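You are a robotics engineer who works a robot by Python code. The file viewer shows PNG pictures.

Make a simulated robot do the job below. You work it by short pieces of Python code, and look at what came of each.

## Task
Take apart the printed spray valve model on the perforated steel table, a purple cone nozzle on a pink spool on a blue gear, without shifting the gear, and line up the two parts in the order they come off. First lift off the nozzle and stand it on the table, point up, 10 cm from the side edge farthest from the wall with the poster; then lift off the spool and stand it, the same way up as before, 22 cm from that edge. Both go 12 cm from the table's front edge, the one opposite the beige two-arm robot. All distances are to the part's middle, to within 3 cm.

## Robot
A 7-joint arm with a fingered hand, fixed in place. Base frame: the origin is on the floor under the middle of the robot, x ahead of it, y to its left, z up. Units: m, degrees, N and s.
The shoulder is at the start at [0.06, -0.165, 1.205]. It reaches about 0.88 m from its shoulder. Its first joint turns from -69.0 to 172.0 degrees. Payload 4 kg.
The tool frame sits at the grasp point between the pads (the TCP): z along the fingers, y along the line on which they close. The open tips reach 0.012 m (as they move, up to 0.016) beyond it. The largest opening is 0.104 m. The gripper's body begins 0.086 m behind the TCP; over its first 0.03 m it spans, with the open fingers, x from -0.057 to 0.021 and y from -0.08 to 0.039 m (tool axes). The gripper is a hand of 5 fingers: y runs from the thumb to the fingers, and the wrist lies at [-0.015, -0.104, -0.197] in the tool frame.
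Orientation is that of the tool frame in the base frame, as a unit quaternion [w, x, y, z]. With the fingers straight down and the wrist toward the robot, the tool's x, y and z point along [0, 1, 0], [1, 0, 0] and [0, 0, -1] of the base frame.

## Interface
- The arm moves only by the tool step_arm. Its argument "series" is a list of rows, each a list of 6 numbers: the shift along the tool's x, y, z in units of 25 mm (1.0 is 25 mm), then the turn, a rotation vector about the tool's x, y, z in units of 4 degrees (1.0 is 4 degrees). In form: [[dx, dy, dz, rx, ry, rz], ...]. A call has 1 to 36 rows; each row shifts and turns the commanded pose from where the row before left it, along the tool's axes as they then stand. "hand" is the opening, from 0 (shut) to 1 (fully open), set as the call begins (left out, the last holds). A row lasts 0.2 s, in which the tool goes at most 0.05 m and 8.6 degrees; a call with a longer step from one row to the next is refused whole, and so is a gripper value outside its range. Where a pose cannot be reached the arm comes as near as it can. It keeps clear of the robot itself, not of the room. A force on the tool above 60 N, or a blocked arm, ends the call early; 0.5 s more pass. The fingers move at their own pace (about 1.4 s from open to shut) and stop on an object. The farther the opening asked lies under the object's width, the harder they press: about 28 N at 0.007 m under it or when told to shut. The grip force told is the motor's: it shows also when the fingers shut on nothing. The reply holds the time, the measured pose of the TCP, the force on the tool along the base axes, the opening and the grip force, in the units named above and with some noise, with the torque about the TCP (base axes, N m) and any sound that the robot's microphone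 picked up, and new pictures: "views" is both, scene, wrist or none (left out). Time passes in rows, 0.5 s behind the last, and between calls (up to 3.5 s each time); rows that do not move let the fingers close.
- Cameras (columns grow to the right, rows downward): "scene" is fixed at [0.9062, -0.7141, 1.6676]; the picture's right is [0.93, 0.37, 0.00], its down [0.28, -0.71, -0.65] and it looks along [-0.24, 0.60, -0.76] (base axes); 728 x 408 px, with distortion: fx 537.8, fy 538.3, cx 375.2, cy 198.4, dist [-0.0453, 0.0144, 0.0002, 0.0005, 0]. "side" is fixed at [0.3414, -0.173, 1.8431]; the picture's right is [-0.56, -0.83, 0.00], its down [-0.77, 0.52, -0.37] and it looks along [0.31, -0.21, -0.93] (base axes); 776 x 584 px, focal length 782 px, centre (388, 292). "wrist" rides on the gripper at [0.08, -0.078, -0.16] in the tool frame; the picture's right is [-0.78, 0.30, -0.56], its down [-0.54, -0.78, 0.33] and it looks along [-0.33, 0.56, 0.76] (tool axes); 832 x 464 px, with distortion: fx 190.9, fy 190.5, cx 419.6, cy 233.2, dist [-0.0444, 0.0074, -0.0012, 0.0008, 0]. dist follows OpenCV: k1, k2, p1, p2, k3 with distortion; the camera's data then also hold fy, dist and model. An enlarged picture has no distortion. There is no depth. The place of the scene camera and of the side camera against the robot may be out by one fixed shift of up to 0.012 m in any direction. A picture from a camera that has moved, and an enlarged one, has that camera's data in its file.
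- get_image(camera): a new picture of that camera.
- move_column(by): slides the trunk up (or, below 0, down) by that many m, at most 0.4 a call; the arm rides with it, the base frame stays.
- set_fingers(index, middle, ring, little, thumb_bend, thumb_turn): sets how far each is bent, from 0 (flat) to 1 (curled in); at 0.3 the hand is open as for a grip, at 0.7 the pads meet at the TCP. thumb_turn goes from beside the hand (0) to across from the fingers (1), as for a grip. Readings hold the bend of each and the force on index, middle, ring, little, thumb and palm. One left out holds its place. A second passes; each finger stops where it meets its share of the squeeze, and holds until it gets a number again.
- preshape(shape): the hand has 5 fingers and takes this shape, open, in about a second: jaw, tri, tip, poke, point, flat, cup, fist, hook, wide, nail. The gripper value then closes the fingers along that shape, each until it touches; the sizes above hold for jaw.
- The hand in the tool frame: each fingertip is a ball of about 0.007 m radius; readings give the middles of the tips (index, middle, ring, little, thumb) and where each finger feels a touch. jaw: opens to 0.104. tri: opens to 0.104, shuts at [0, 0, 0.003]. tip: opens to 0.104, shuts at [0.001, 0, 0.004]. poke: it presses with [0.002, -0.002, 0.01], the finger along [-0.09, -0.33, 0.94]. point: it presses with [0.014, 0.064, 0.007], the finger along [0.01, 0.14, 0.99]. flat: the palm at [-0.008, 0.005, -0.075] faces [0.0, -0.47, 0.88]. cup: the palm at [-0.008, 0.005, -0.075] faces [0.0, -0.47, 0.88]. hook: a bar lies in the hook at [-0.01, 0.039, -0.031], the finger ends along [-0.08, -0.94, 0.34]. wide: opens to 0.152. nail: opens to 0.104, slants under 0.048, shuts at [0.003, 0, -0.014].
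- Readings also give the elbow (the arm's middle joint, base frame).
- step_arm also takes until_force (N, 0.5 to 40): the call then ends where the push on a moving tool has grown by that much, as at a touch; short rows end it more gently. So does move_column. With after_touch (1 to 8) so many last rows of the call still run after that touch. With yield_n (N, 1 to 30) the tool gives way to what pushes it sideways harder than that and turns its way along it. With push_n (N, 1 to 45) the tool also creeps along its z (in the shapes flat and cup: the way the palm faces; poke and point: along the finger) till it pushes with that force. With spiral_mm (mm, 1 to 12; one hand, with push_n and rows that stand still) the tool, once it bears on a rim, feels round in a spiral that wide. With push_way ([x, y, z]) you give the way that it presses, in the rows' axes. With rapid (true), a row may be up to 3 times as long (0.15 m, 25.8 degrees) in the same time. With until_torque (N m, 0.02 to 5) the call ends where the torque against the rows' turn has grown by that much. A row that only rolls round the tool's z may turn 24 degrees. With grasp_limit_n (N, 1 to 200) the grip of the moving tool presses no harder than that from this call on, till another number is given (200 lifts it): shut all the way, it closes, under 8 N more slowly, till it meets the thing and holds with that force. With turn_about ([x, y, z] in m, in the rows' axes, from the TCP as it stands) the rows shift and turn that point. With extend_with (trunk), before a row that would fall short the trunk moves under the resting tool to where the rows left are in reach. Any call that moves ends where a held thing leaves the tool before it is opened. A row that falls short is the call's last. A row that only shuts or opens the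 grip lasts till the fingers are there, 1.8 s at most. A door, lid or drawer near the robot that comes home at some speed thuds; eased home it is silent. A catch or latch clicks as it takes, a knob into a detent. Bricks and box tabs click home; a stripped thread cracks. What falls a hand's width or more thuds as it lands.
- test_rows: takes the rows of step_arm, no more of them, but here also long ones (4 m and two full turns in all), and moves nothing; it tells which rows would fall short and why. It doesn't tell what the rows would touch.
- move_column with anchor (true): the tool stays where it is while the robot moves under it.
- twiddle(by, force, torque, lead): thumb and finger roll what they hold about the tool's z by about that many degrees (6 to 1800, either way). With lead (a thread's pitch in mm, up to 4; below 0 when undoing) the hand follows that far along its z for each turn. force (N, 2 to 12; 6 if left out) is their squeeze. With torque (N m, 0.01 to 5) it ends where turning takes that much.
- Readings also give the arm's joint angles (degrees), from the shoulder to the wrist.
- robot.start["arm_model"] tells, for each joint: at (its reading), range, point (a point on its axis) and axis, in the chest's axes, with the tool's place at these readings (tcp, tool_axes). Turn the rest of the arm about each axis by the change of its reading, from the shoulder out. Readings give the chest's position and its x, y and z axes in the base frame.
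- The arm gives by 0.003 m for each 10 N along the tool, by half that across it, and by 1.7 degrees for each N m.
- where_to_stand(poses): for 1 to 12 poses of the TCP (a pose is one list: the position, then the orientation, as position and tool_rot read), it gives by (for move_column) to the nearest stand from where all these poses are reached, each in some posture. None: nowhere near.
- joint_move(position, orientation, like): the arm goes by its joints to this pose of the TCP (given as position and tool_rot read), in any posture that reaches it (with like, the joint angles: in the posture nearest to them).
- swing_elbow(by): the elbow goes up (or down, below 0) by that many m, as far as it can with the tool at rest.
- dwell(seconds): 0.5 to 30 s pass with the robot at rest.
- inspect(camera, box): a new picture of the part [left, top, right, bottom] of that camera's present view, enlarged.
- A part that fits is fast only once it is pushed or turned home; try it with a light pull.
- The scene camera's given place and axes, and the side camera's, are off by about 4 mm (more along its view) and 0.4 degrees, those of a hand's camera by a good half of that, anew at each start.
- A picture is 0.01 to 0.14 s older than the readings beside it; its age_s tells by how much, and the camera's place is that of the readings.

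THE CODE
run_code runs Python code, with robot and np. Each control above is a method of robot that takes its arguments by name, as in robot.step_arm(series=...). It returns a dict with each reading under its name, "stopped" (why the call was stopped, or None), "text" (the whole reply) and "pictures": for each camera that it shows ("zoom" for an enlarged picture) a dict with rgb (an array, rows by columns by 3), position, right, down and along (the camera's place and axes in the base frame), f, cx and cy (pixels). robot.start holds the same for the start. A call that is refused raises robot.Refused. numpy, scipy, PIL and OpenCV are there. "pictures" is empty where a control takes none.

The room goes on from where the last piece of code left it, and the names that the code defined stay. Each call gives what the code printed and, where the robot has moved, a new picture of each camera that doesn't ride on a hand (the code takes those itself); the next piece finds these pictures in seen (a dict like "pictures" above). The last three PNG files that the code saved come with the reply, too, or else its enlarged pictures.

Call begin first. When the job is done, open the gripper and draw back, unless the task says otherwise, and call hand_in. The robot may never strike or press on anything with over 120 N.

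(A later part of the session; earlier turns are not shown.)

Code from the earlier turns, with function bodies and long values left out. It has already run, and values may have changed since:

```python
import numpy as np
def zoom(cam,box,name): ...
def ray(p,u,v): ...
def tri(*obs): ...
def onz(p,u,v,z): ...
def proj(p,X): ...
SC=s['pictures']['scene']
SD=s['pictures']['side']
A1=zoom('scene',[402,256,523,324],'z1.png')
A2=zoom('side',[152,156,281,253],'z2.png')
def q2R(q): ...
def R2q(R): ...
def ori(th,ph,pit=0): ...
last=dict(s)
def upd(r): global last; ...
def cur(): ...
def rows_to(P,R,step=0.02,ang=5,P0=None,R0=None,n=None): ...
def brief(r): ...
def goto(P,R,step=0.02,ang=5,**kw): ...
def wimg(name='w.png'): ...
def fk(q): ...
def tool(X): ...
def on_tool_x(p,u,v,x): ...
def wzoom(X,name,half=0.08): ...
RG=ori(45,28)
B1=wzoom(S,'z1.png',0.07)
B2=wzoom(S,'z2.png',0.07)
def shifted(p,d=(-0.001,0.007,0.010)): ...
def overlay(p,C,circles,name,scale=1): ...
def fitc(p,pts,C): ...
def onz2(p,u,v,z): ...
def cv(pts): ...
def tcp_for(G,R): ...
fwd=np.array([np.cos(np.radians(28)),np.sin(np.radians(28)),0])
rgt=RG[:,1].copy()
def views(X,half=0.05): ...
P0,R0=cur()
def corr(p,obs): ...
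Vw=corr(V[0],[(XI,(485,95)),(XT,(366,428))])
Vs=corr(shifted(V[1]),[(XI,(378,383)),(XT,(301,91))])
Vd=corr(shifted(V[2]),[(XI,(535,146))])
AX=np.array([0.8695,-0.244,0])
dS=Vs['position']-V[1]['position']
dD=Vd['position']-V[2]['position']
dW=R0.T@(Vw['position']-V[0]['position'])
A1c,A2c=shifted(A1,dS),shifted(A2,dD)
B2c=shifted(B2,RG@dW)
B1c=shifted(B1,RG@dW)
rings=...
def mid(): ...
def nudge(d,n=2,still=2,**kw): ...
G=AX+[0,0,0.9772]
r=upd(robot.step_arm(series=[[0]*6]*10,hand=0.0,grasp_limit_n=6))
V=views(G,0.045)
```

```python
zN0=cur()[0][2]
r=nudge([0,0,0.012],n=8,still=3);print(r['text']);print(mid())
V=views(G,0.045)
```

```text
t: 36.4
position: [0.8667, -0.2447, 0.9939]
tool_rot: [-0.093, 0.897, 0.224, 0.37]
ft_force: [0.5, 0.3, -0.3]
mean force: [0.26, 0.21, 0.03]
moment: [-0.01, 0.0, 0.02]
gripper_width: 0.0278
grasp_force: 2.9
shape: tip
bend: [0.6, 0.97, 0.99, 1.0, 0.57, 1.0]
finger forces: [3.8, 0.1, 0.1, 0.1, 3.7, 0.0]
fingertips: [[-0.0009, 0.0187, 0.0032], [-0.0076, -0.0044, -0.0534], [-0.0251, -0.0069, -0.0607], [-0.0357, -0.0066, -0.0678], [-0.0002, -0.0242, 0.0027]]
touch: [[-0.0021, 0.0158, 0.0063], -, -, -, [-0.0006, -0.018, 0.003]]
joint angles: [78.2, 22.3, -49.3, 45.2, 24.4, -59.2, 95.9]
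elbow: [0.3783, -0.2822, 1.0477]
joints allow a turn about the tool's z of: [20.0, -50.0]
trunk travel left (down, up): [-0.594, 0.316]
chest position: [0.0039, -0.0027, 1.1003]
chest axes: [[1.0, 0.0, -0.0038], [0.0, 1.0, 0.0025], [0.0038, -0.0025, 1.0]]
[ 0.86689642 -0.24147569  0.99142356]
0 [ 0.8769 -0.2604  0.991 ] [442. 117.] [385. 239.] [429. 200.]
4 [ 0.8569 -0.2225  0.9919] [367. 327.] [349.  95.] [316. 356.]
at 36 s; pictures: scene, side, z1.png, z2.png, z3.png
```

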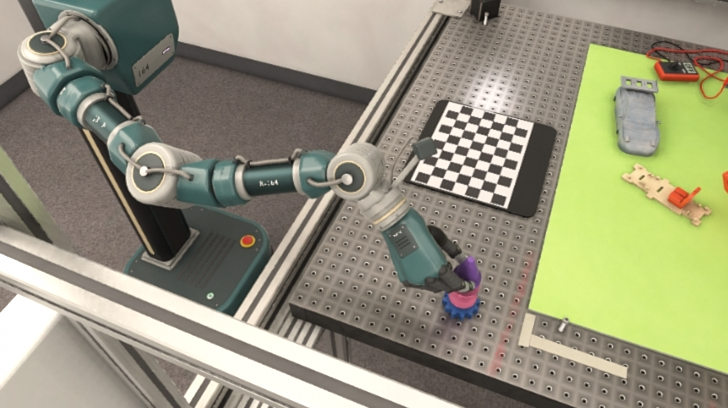

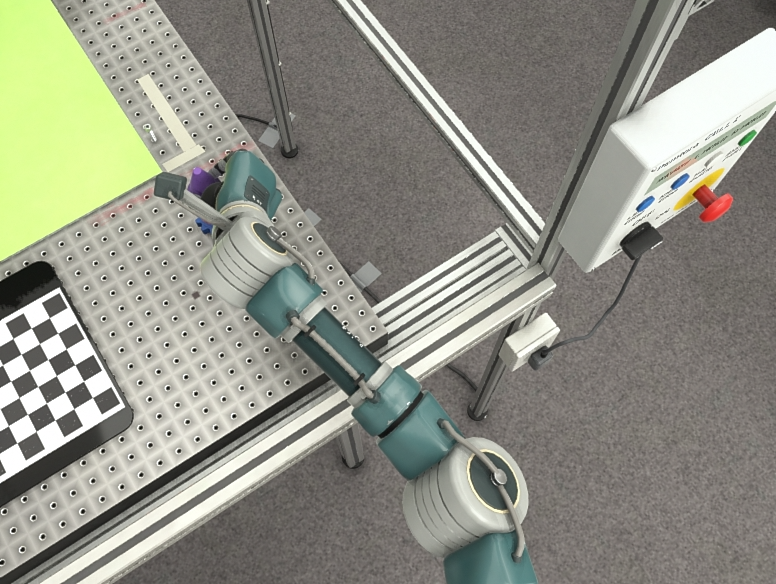

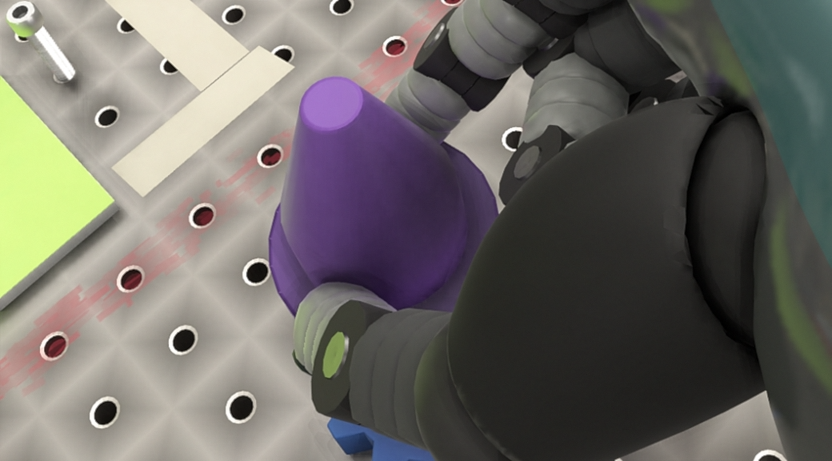

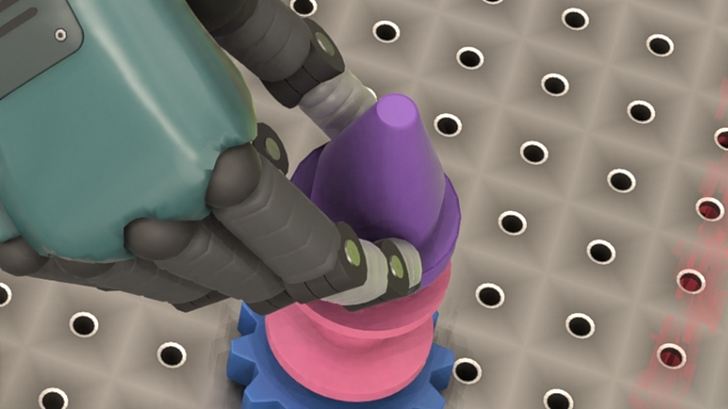

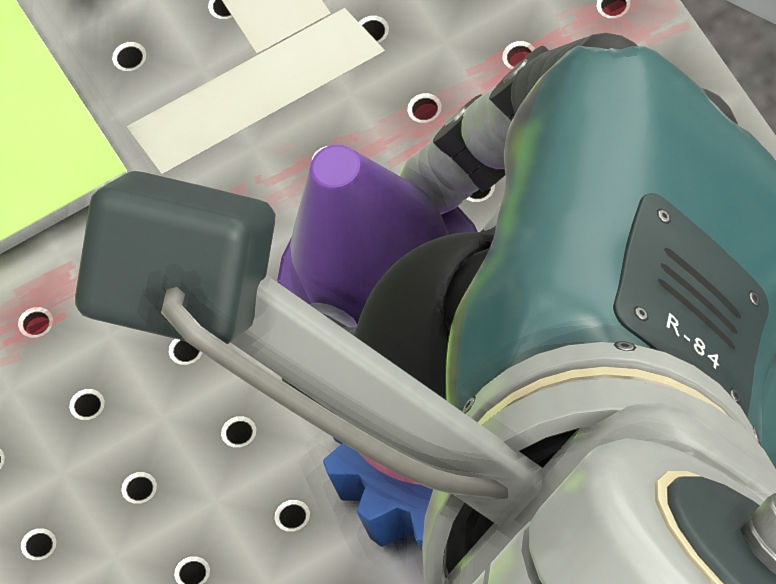

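```python
r=nudge([0,0,0.04],n=12,still=1);brief(r)
SCc,SDc=shifted(SC,dS),shifted(SD,dD)
print('corner',tri((SCc,290.2,302.5),(SDc,387.3,333.5)),onz(SCc,290.2,302.5,0.897),onz(SDc,387.3,333.5,0.897))
V=views(mid()-[0,0,0.035],0.06)
```

```text
{'stopped': None, 'position': [0.8659, -0.2457, 1.0327], 'ft_force': [-0.6, -0.2, -1.1], 'gripper_width': 0.0278, 'grasp_force': 2.9, 'finger forces': [3.5, 0.0, 0.0, 0.0, 3.8, 0.0], 'joint angles': [81.9, 21.5, -48.1, 43.9, 25.3, -62.0, 93.2], 'elbow': [0.38, -0.2759, 1.0691]}
corner (array([ 0.6062, -0.3431,  0.8928]), [0.0005, 0.0005]) [ 0.6081 -0.3447  0.897 ] [ 0.6047 -0.3426  0.897 ]
0 [ 0.8762 -0.2614  1.0298] [422.  86.] [402. 203.] [408. 127.]
4 [ 0.8556 -0.2237  1.0293] [365. 260.] [362.  60.] [293. 293.]
at 39 s; pictures: scene, side, z1.png, z2.png, z3.png
```

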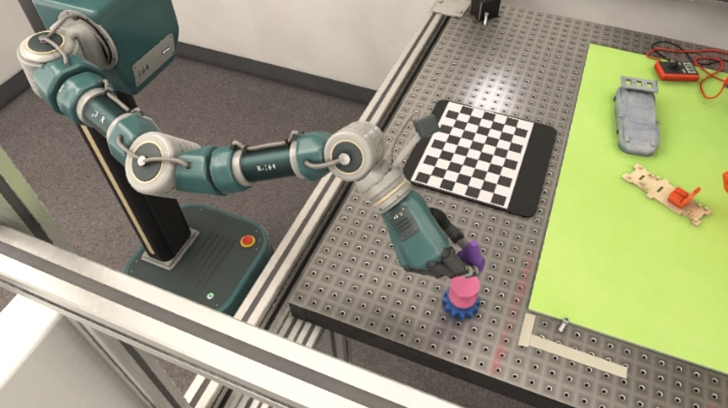

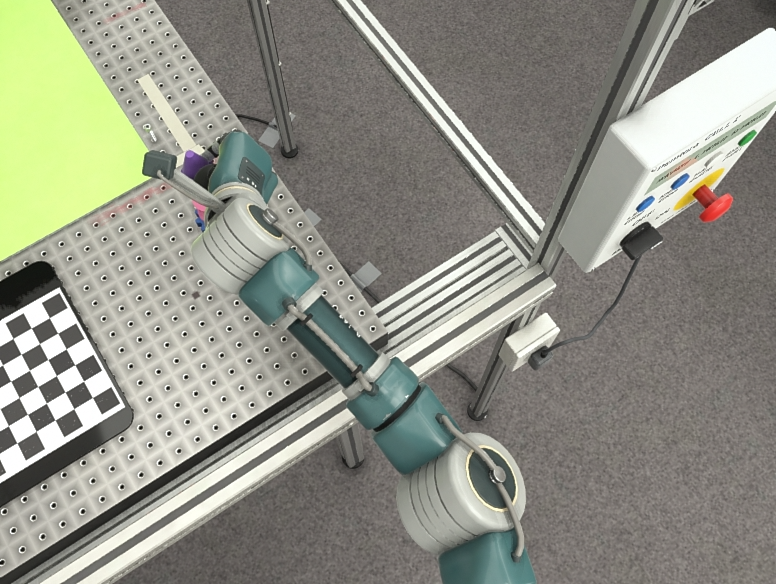

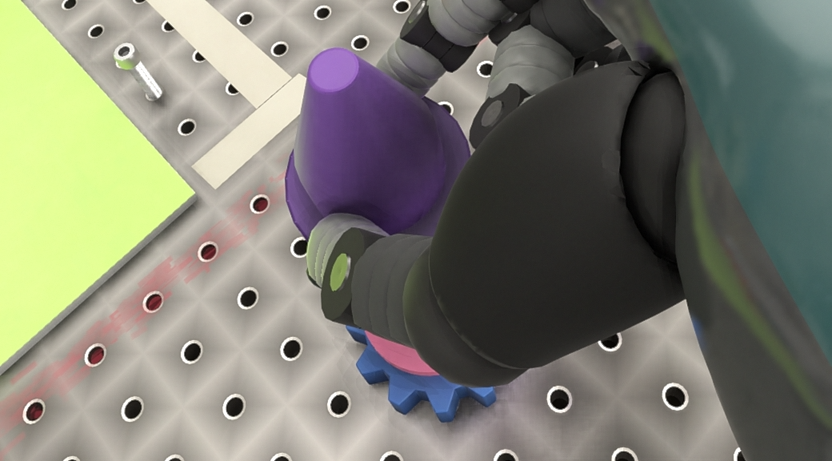

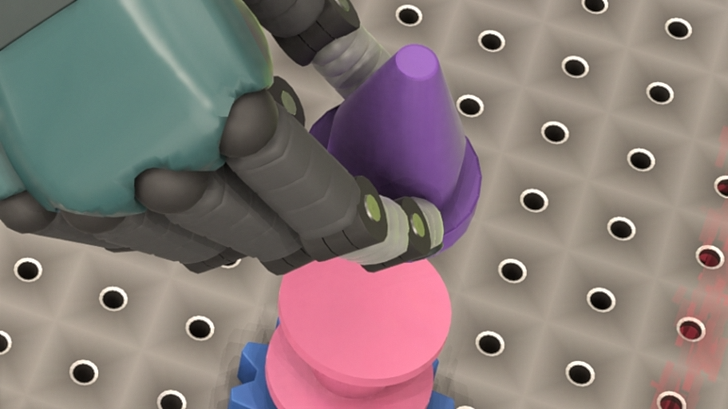

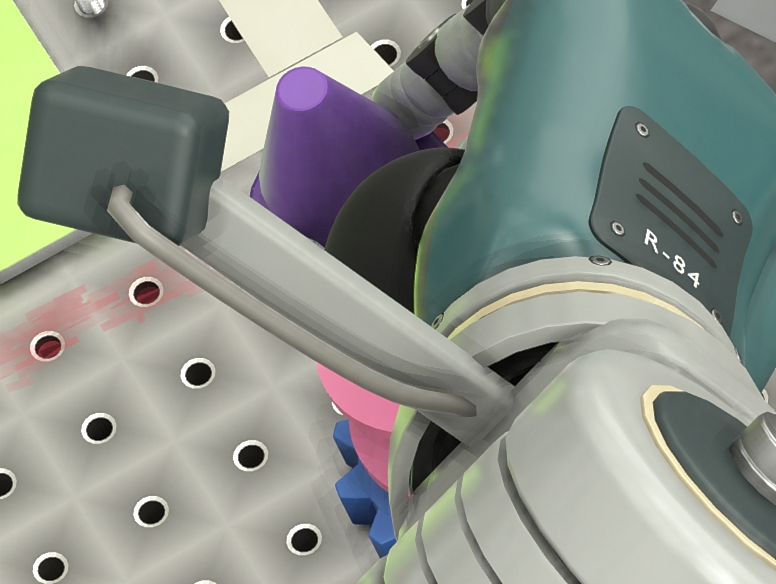

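```python
CORN=np.array([0.6065,-0.344])
TN=np.array([CORN[0]+0.12,CORN[1]+0.10])
def to_mid(Gt,R=RG,step=0.008,**kw):
    P0,R0=cur();off=R0.T@(mid()-P0)
    return goto(np.array(Gt)-R@off,R,step=step,ang=2,**kw)
print(robot.test_rows(series=rows_to([0.725,-0.247,0.912],RG,n=12))['text'])
r=to_mid([TN[0],TN[1],1.025],step=0.008)
r=to_mid([TN[0],TN[1],0.935],step=0.007)
r=upd(robot.dwell(seconds=0.5));print(mid(),r['mean force'])
V=views(mid(),0.05)
```

```text
every row is in reach
fingertips at the last pose, as now bent (base frame): [[0.738, -0.262, 0.909], [0.686, -0.264, 0.944], [0.67, -0.269, 0.937], [0.659, -0.275, 0.933], [0.717, -0.225, 0.909]]
{'stopped': None, 'position': [0.7281, -0.2457, 1.0304], 'ft_force': [0.4, 1.2, 0.0], 'gripper_width': 0.0279, 'grasp_force': 3.1, 'finger forces': [3.6, 0.1, 0.1, 0.0, 3.7, 0.0], 'joint angles': [68.9, 42.5, -46.5, 91.2, 28.7, -82.7, 107.2], 'elbow': [0.3078, -0.3819, 1.0156]}
err mm [1.6 1.4 2.2] deg 0.28
{'stopped': None, 'position': [0.7256, -0.2484, 0.936], 'ft_force': [0.1, 1.0, -0.1], 'gripper_width': 0.0279, 'grasp_force': 3.1, 'finger forces': [3.5, 0.0, 0.0, 0.0, 3.6, 0.0], 'joint angles': [58.7, 44.2, -49.4, 92.4, 21.9, -73.9, 114.5], 'elbow': [0.2846, -0.3936, 0.9773]}
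err mm [-0.7 -1.3 -1.8] deg 0.59
[ 0.72580267 -0.24531688  0.93350567] [0.19, -0.04, -0.32]
0 [ 0.7357 -0.2642  0.9335] [449. 147.] [377. 270.] [443. 212.]
4 [ 0.7159 -0.2264  0.9335] [390. 321.] [361. 142.] [337. 376.]
at 47 s; pictures: scene, side, z1.png, z2.png, z3.png
```

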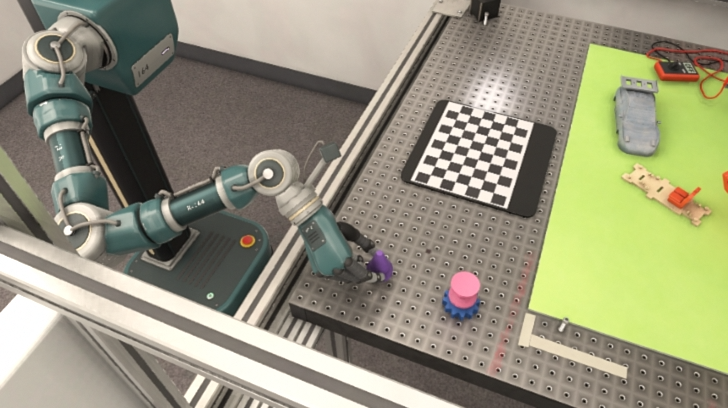

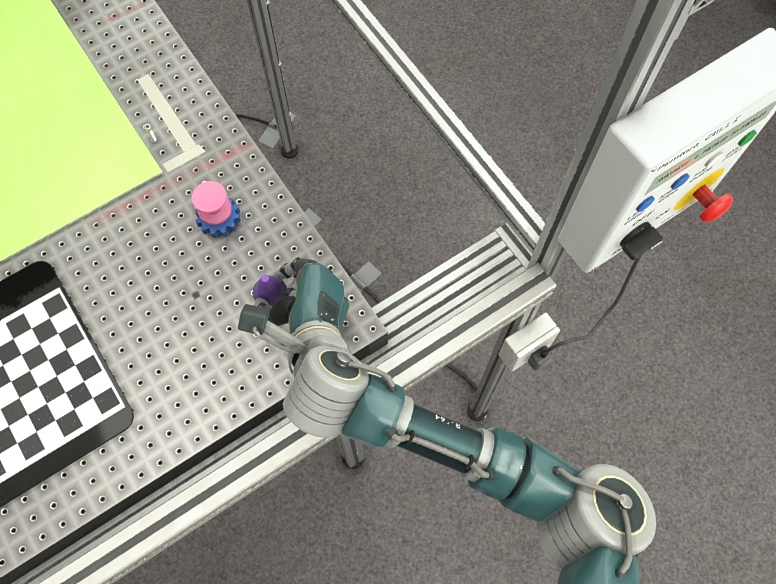

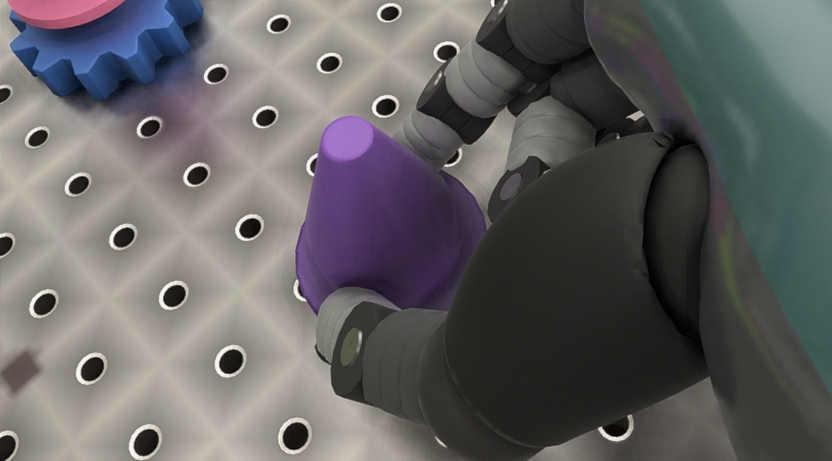

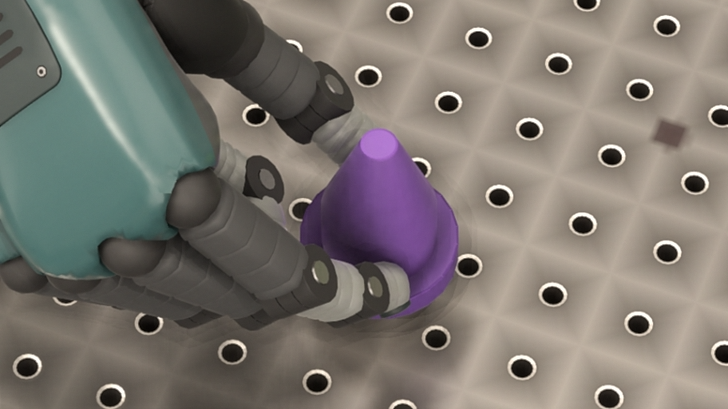

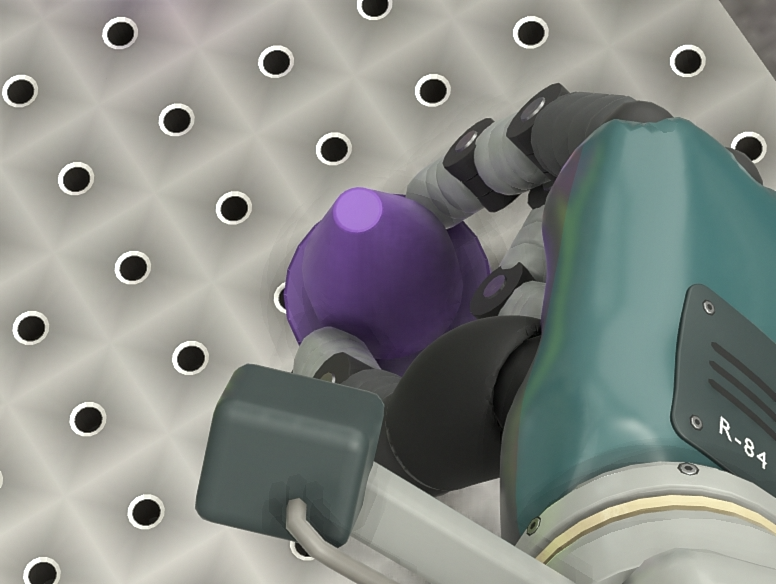

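```python
r=nudge([0.0005,0.001,-0.012],n=6,still=1,until_force=2.5);brief(r);print(mid())
r=nudge([0,0,-0.013],n=20,still=0,until_force=2.0);print(r['text']);print(mid())
r=upd(robot.dwell(seconds=0.5));print(mid(),r['mean force'])
V=views(mid(),0.05)
```

```text
{'stopped': None, 'position': [0.7279, -0.2482, 0.9249], 'ft_force': [0.2, -0.6, -0.3], 'gripper_width': 0.0264, 'grasp_force': 2.9, 'finger forces': [3.5, 0.0, 0.0, 0.0, 3.7, 0.1], 'joint angles': [57.5, 44.0, -49.5, 91.9, 20.9, -72.8, 115.1], 'elbow': [0.2846, -0.3898, 0.9738]}
[ 0.72810267 -0.24511688  0.92210567]
t: 52.0
position: [0.7269, -0.2474, 0.9172]
tool_rot: [-0.09, 0.896, 0.22, 0.374]
ft_force: [-0.4, 0.1, 0.4]
moment: [0.03, 0.02, 0.0]
gripper_width: 0.0267
grasp_force: 3.3
shape: tip
bend: [0.6, 0.97, 0.99, 1.0, 0.58, 1.0]
finger forces: [3.7, 0.0, 0.0, 0.1, 4.2, 0.0]
fingertips: [[-0.0009, 0.0187, 0.0032], [-0.0076, -0.0044, -0.0534], [-0.0251, -0.0069, -0.0607], [-0.0357, -0.0066, -0.0678], [-0.0008, -0.024, 0.003]]
touch: [[-0.0016, 0.0165, 0.0057], -, -, -, [-0.0003, -0.0197, 0.0036]]
joint angles: [56.7, 44.0, -49.5, 91.9, 20.4, -72.2, 115.4]
elbow: [0.2815, -0.3877, 0.9706]
joints allow a turn about the tool's z of: [120.0, -360.0]
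trunk travel left (down, up): [-0.595, 0.315]
chest position: [0.0037, -0.0038, 1.1003]
chest axes: [[1.0, 0.0001, -0.0027], [0.0, 1.0, 0.0029], [0.0027, -0.0029, 1.0]]
stopped in row 12: the force on the tool changed by as much as was asked; the commanded pose now lies on the row's line, as far along as the tool got
[ 0.72710267 -0.24431688  0.91440567]
[ 0.72730823 -0.24381569  0.9146074 ] [-0.15, -0.41, 0.95]
0 [ 0.7372 -0.2627  0.9146] [448. 147.] [378. 269.] [444. 213.]
4 [ 0.7174 -0.2249  0.9146] [386. 324.] [362. 141.] [340. 375.]
at 53 s; pictures: scene, side, z1.png, z2.png, z3.png
```

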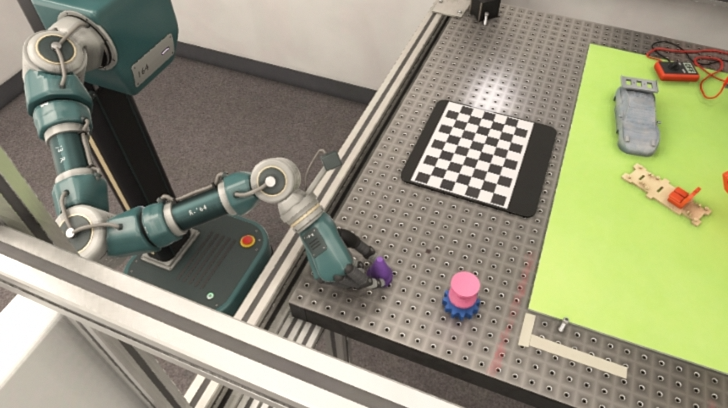

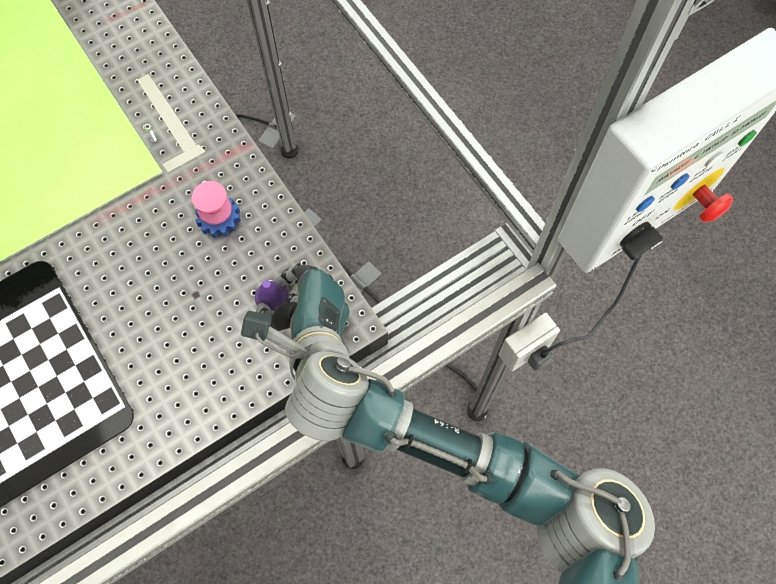

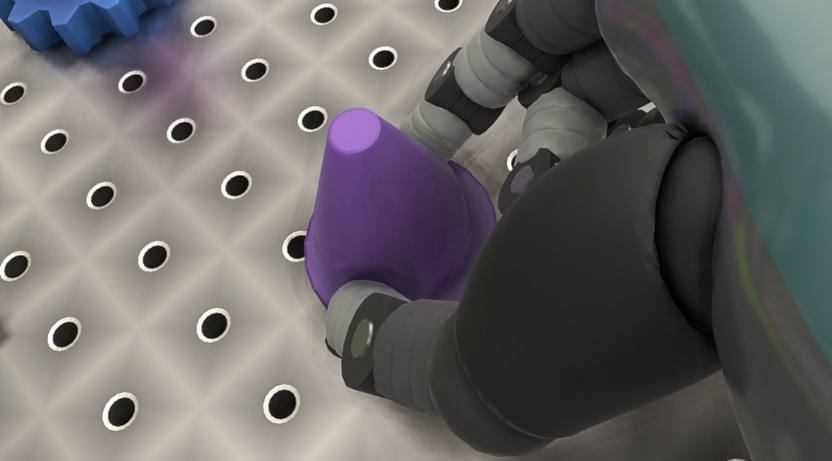

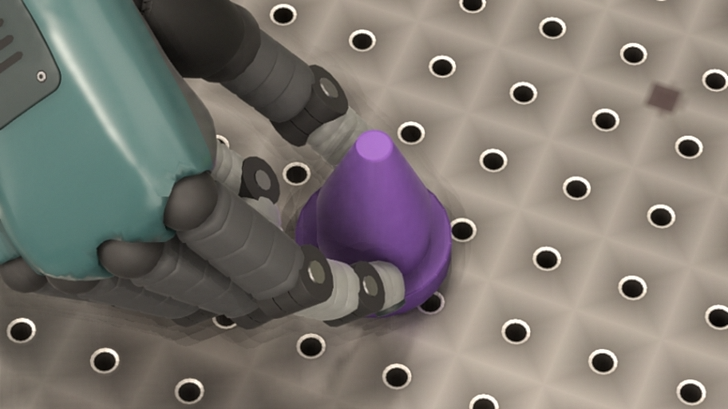

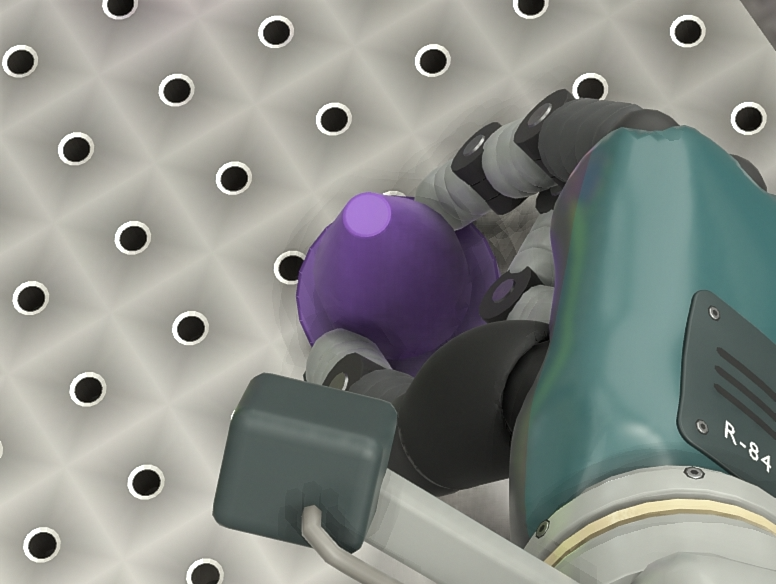

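```python
r=upd(robot.step_arm(series=[[0]*6]*5,hand=0.65));brief(r)
r=nudge(-0.012*fwd+np.array([0,0,0.03]),n=8,still=0);brief(r)
r=nudge(-0.005*fwd+np.array([0,0,0.065]),n=8,still=1);brief(r)
V=views([TN[0],TN[1],0.93],0.06)
```

```text
{'stopped': None, 'position': [0.7267, -0.2457, 0.9178], 'ft_force': [0.1, -1.4, 0.8], 'gripper_width': 0.0676, 'grasp_force': 0.0, 'finger forces': [0.0, 0.1, 0.0, 0.0, 0.1, 0.0], 'joint angles': [56.7, 43.9, -49.5, 91.9, 20.3, -72.3, 115.5], 'elbow': [0.2822, -0.39, 0.9742]}
{'stopped': None, 'position': [0.7158, -0.2521, 0.947], 'ft_force': [0.3, 0.4, -0.1], 'gripper_width': 0.0676, 'grasp_force': 0.2, 'finger forces': [0.0, 0.1, 0.0, 0.0, 0.0, 0.0], 'joint angles': [58.1, 45.8, -47.6, 95.3, 22.9, -75.8, 113.8], 'elbow': [0.276, -0.3962, 0.9809]}
{'stopped': None, 'position': [0.7117, -0.2539, 1.0138], 'ft_force': [-0.2, 0.7, -0.7], 'gripper_width': 0.0676, 'grasp_force': 0.1, 'finger forces': [0.0, 0.1, 0.1, 0.1, 0.0, 0.0], 'joint angles': [65.0, 45.6, -46.0, 95.8, 27.8, -81.9, 109.8], 'elbow': [0.2932, -0.3975, 1.0084]}
0 [ 0.7331 -0.289   1.011 ] [483. -90.] [327. 177.] [512.   2.]
4 [ 0.6941 -0.2161  1.0116] [347. 306.] [294. -81.] [293. 343.]
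at 59 s; pictures: scene, side, z1.png, z2.png, z3.png
```

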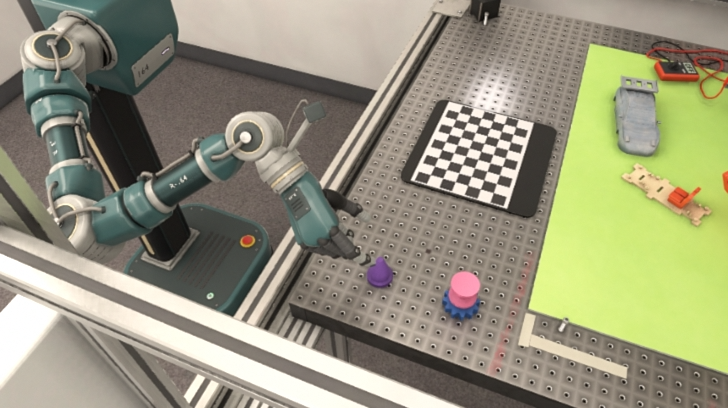

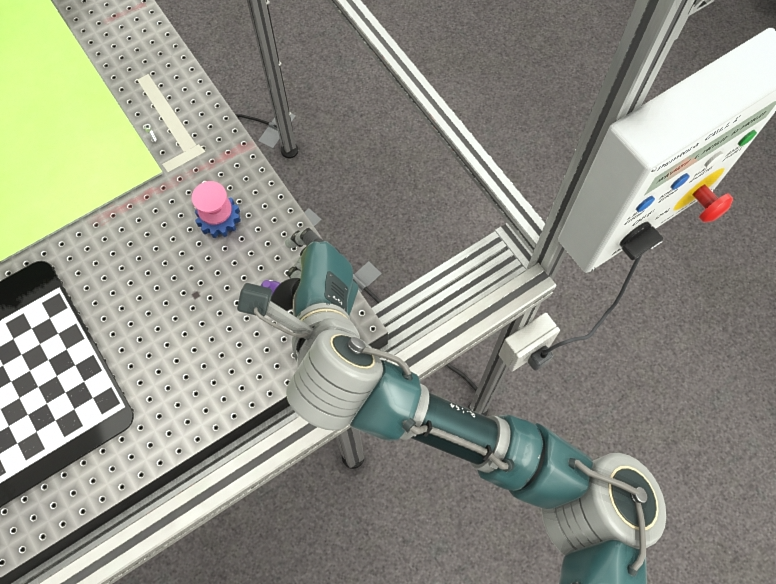

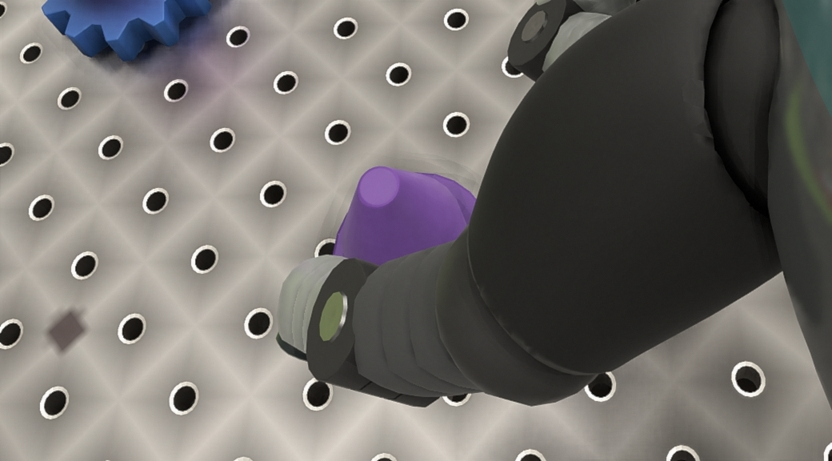

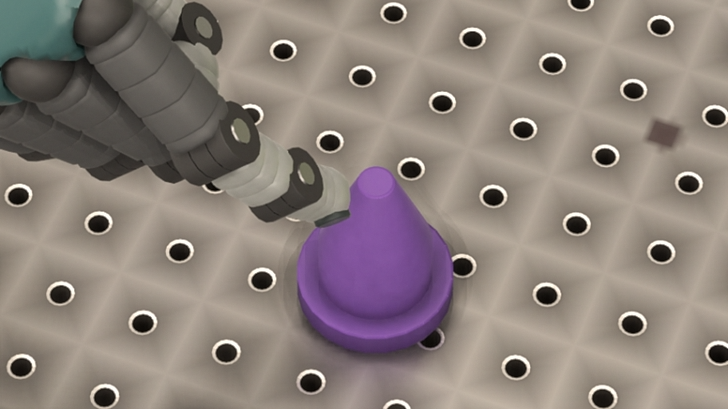

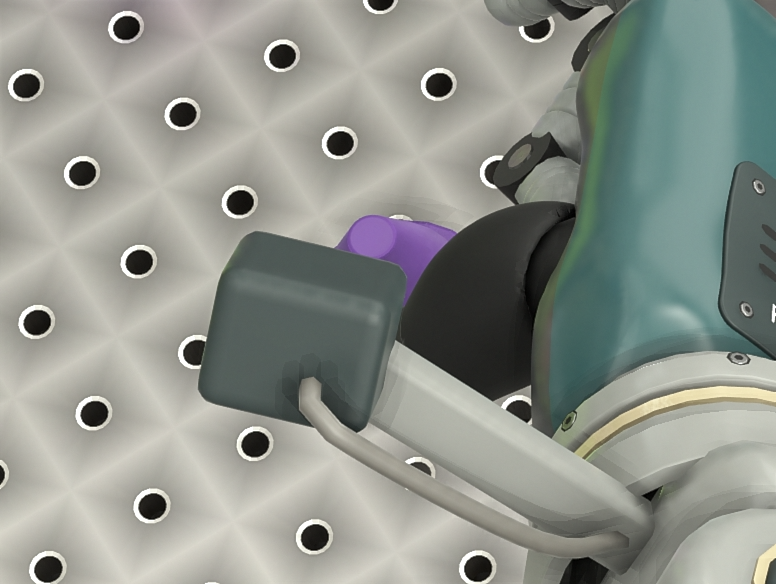

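```python
r=to_mid([0.80,-0.275,1.0],step=0.01,hand=0.72)
r=upd(robot.dwell(seconds=0.5))
U=views([0.869,-0.244,0.94],0.05)
P0,R0=cur()
Uc=[shifted(U[0],R0@dW),shifted(U[1],dS),shifted(U[2],dD)]
def pinkmask(rgb):
    r_,g_,b_=[rgb[...,i].astype(int) for i in range(3)]
    return (r_>g_+40)&(r_>b_+15)
rings=[(0.022,0.961),(0.022,0.957),(0.022,0.924),(0.0295,0.897)]
for i in range(3): overlay(Uc[i],(0.8692,-0.244),rings,f'z{i+1}.png',2 if i<2 else 1)
```

```text
{'stopped': None, 'position': [0.7977, -0.2753, 1.0013], 'ft_force': [-0.3, 0.2, 0.6], 'gripper_width': 0.0759, 'grasp_force': 0.0, 'finger forces': [0.0, 0.0, 0.1, 0.0, 0.1, 0.0], 'joint angles': [70.9, 36.6, -48.2, 71.1, 27.3, -69.0, 100.9], 'elbow': [0.3305, -0.3562, 1.0225]}
err mm [-0.4  1.1 -1.2] deg 0.3
0 [ 0.8222 -0.3135  0.9997] [731.  -5.] [130. 245.] [731. 162.]
4 [ 0.7785 -0.234   0.9997] [573. 457.] [ 67. -58.] [502. 513.]
at 62 s; pictures: scene, side, z1.png, z2.png, z3.png
```

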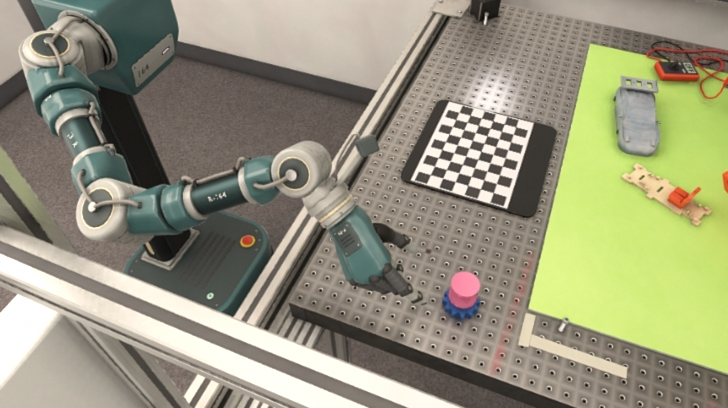

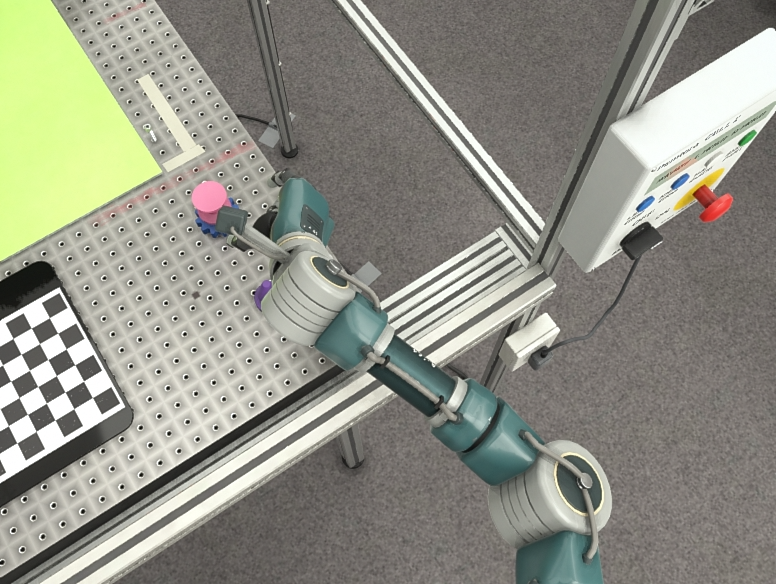

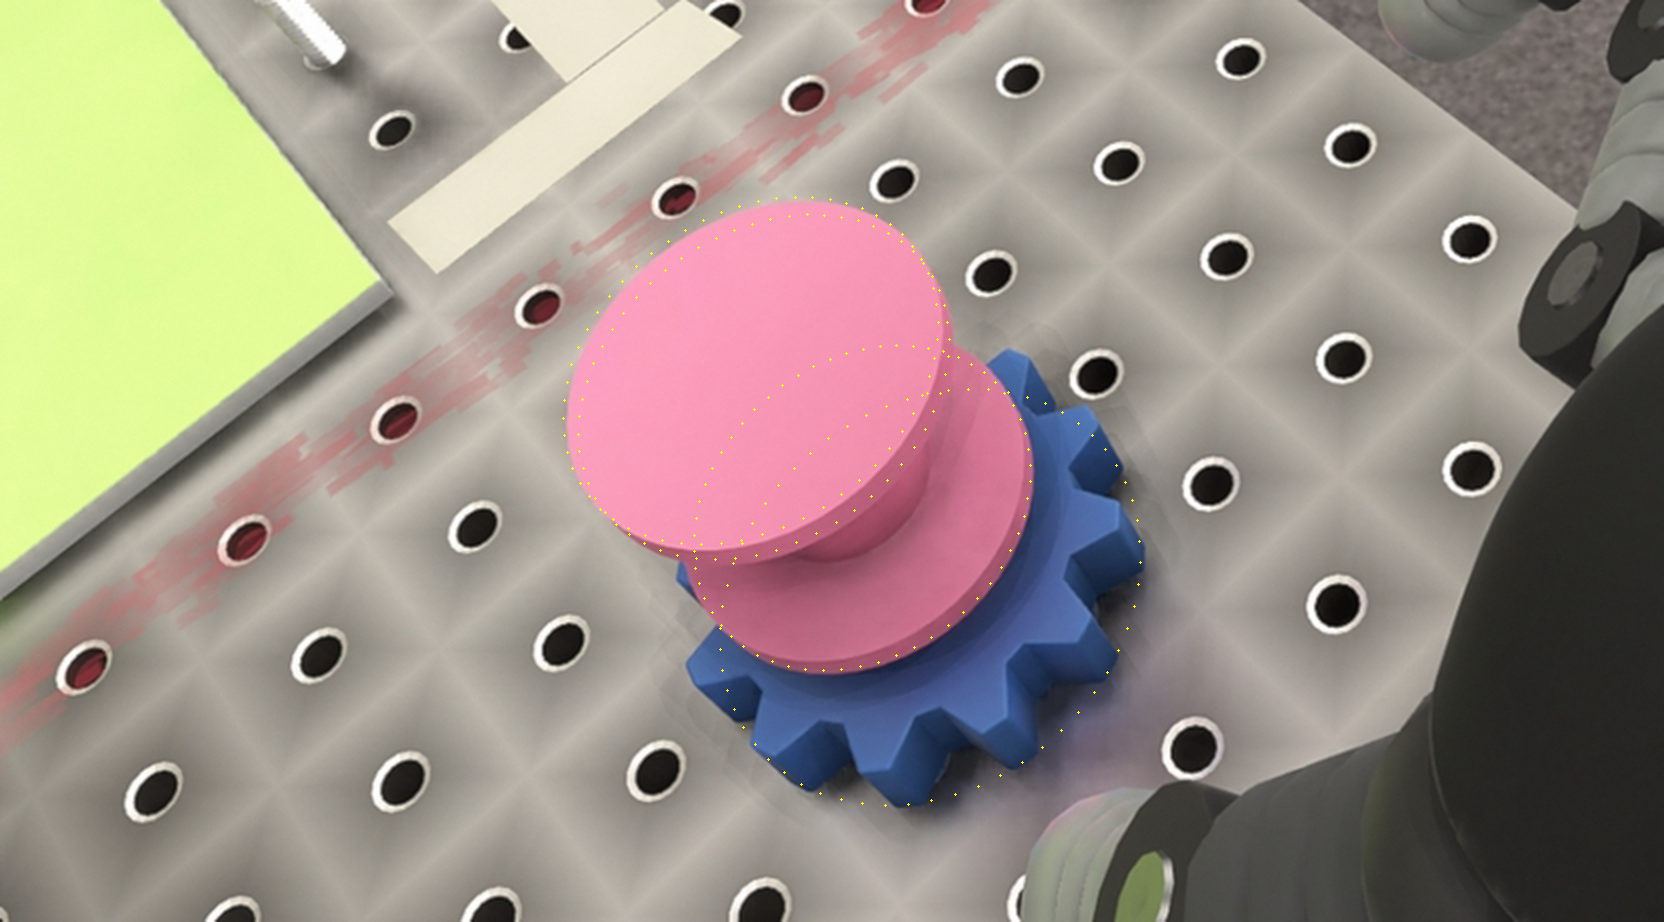

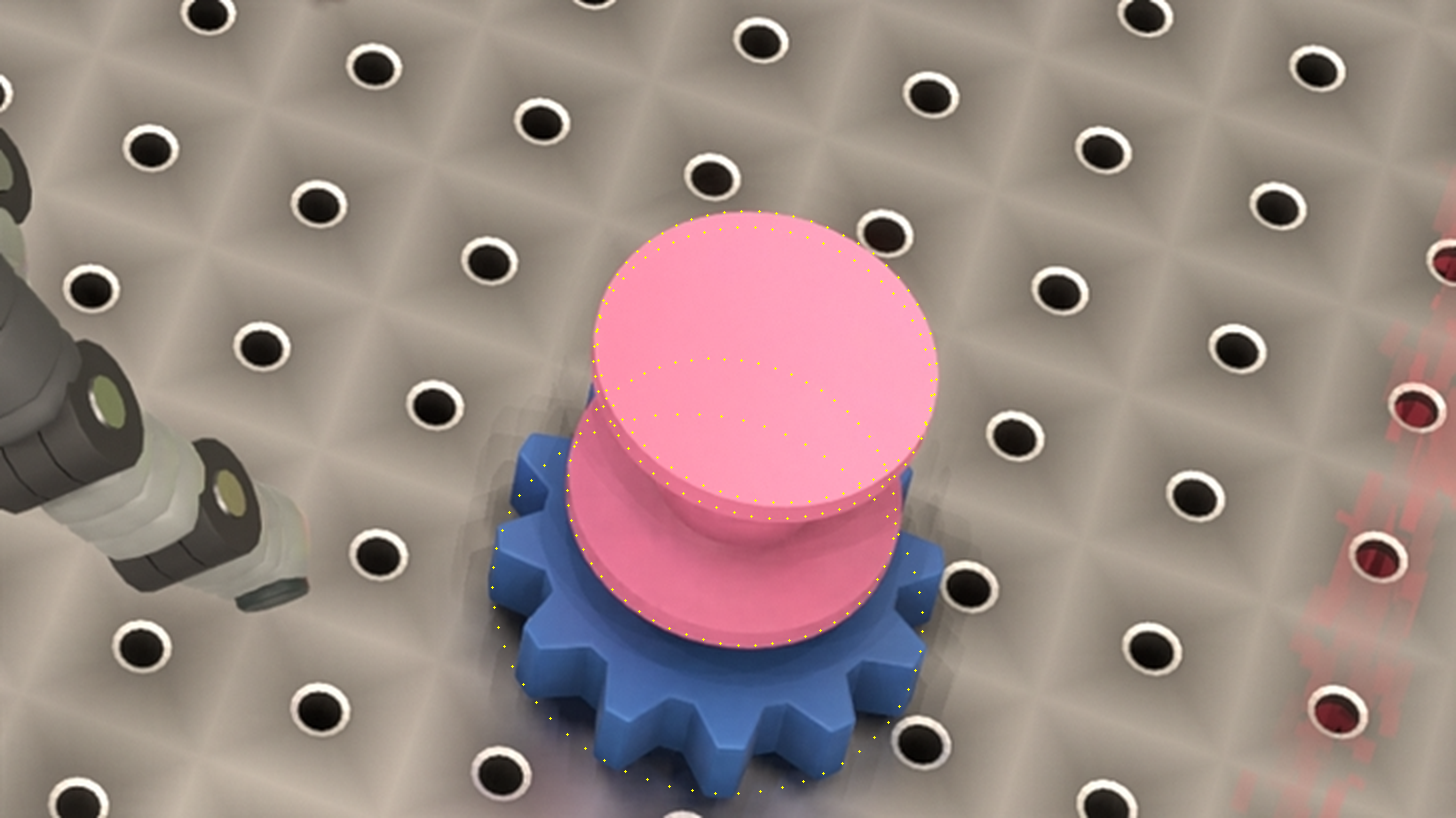

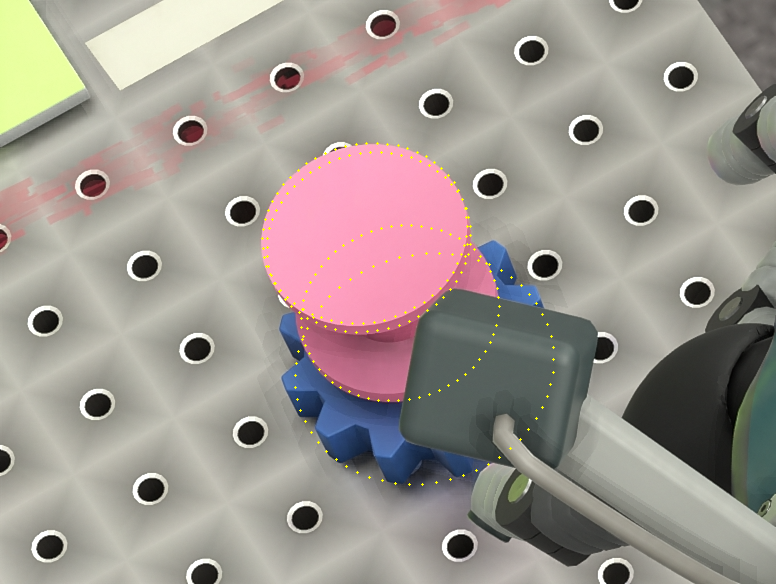

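```python
GS=np.array([0.8692,-0.244,0.9583])-0.0006*rgt
r=to_mid(GS+[0,0,0.03]-0.004*fwd,step=0.007)
r=upd(robot.dwell(seconds=0.5))
r=nudge(GS+[0,0,0.004]-mid(),n=10,still=2,until_force=3);brief(r);print(mid())
r=nudge(GS-mid(),n=4,still=4,hand=0.56);brief(r);print(mid())
r=upd(robot.dwell(seconds=0.5));print(mid(),r['fingertips'],r['mean force'])
V=views(GS,0.045)
```

```text
{'stopped': None, 'position': [0.8635, -0.2472, 0.991], 'ft_force': [0.1, 0.5, 0.4], 'gripper_width': 0.0759, 'grasp_force': 0.0, 'finger forces': [0.0, 0.0, 0.1, 0.1, 0.0, 0.1], 'joint angles': [77.1, 23.5, -49.4, 47.7, 24.1, -59.7, 96.8], 'elbow': [0.3744, -0.2863, 1.0419]}
err mm [ 0.4 -0.2  0.6] deg 0.3
{'stopped': None, 'position': [0.867, -0.2439, 0.9636], 'ft_force': [0.6, 0.0, -0.9], 'gripper_width': 0.0759, 'grasp_force': 0.0, 'finger forces': [0.0, 0.1, 0.1, 0.1, 0.1, 0.0], 'joint angles': [75.5, 22.3, -49.4, 45.4, 22.9, -57.2, 97.4], 'elbow': [0.3738, -0.2819, 1.0336]}
[ 0.86923493 -0.24225067  0.96146698]
{'stopped': None, 'position': [0.8661, -0.2447, 0.9605], 'ft_force': [-0.2, 0.7, 0.3], 'gripper_width': 0.0586, 'grasp_force': 0.1, 'finger forces': [0.0, 0.1, 0.1, 0.0, 0.0, 0.0], 'joint angles': [75.3, 22.3, -49.4, 45.2, 22.8, -57.0, 97.4], 'elbow': [0.3717, -0.2793, 1.0314]}
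[ 0.86820929 -0.24357033  0.95794369]
[ 0.86820929 -0.24357033  0.95804369] [[0.0, 0.0365, 0.0038], [-0.0094, -0.0042, -0.0475], [-0.0253, -0.0074, -0.0545], [-0.0366, -0.0082, -0.0619], [-0.0002, -0.0365, 0.0032]] [0.1, -0.41, 0.13]
0 [ 0.8856 -0.2756  0.9578] [473.  81.] [397. 331.] [484. 166.]
4 [ 0.8508 -0.2115  0.9582] [359. 418.] [335.  92.] [303. 430.]
at 70 s; pictures: scene, side, z1.png, z2.png, z3.png
```

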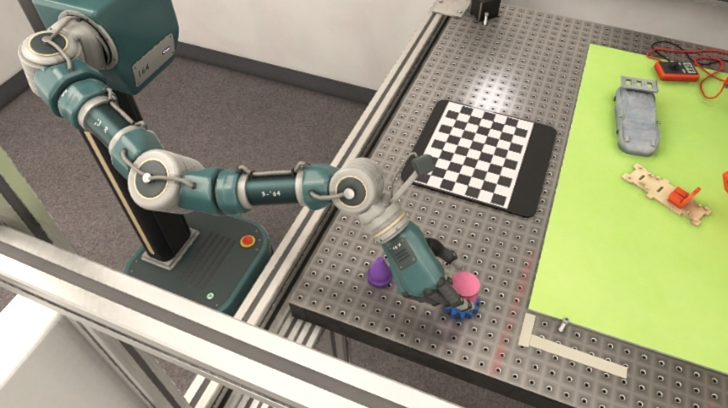

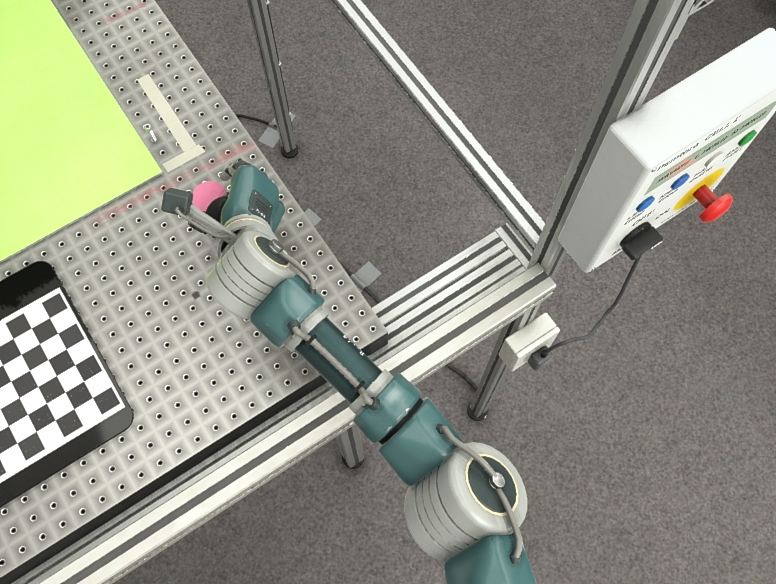

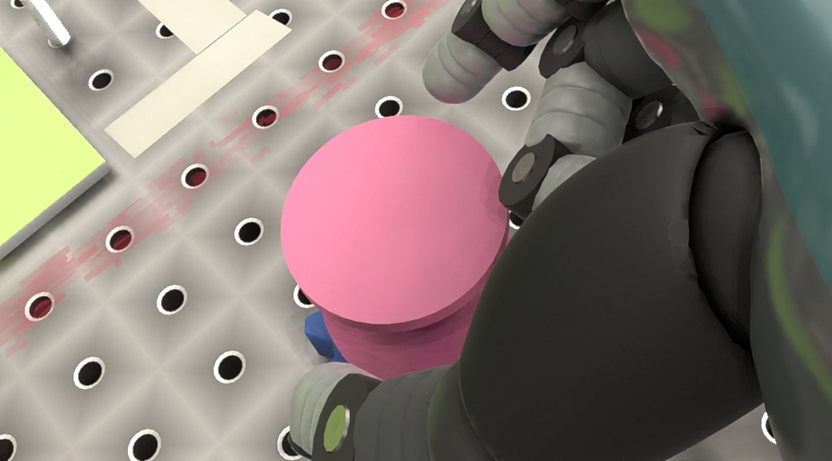

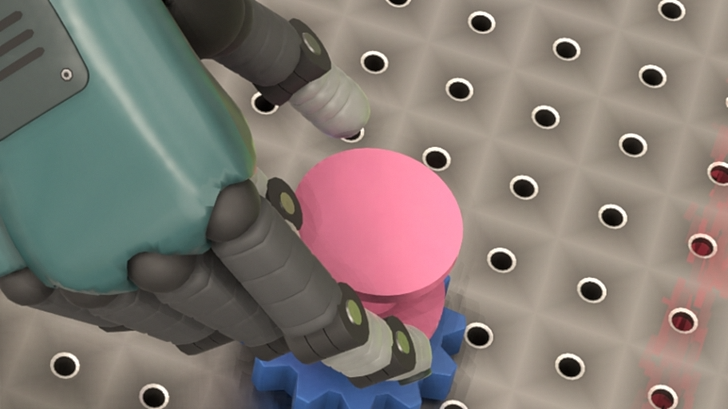

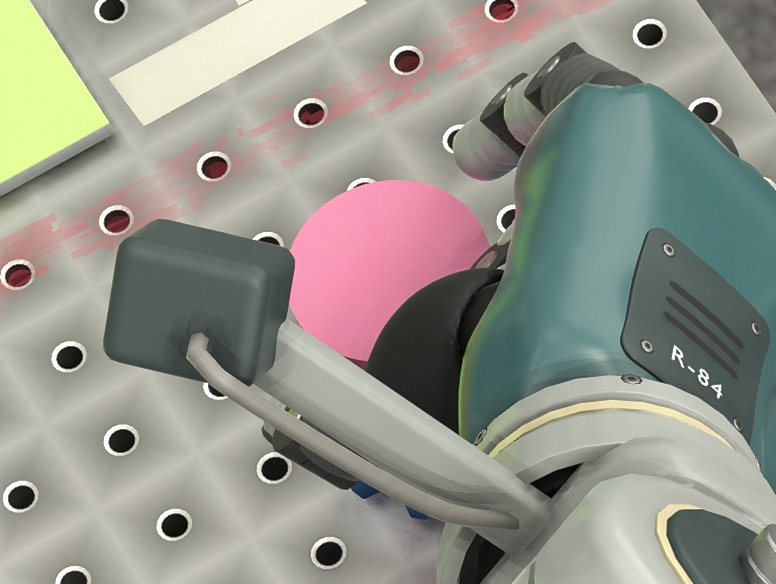

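```python
r=nudge(0.0009*fwd+np.array([0,0,0.0003]),n=2,still=2);print(mid())
r=upd(robot.step_arm(series=[[0]*6]*10,hand=0.0,grasp_limit_n=6));print(r['text']);print(mid())
V=views(GS,0.045)
```

```text
[ 0.87000929 -0.24277033  0.95824369]
t: 74.1
position: [0.8679, -0.244, 0.9606]
tool_rot: [-0.093, 0.897, 0.224, 0.369]
ft_force: [-1.3, 0.6, -0.8]
mean force: [-0.11, -0.08, 0.09]
moment: [-0.01, 0.01, 0.0]
gripper_width: 0.0376
grasp_force: 6.2
shape: tip
bend: [0.56, 1.0, 1.0, 1.0, 0.55, 1.0]
finger forces: [5.5, 0.0, 0.0, 0.0, 5.5, 0.1]
fingertips: [[0.0003, 0.0256, 0.0039], [-0.0089, -0.0029, -0.0595], [-0.0251, -0.0052, -0.0649], [-0.037, -0.0057, -0.0697], [0.0, -0.0293, 0.0031]]
touch: [[-0.0002, 0.0191, 0.0038], -, -, -, [-0.0004, -0.0231, 0.0031]]
joint angles: [75.5, 22.0, -49.4, 44.8, 22.8, -56.8, 97.4]
elbow: [0.373, -0.279, 1.0316]
joints allow a turn about the tool's z of: [20.0, -50.0]
trunk travel left (down, up): [-0.595, 0.315]
chest position: [0.0037, -0.0027, 1.0998]
chest axes: [[1.0, 0.0, -0.0038], [0.0, 1.0, 0.0025], [0.0038, -0.0025, 1.0]]
[ 0.86929532 -0.24115473  0.9582225 ]
0 [ 0.8826 -0.2652  0.958 ] [449. 119.] [396. 294.] [449. 199.]
4 [ 0.856  -0.2171  0.9584] [363. 372.] [348. 114.] [314. 398.]
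at 74 s; pictures: scene, side, z1.png, z2.png, z3.png
```

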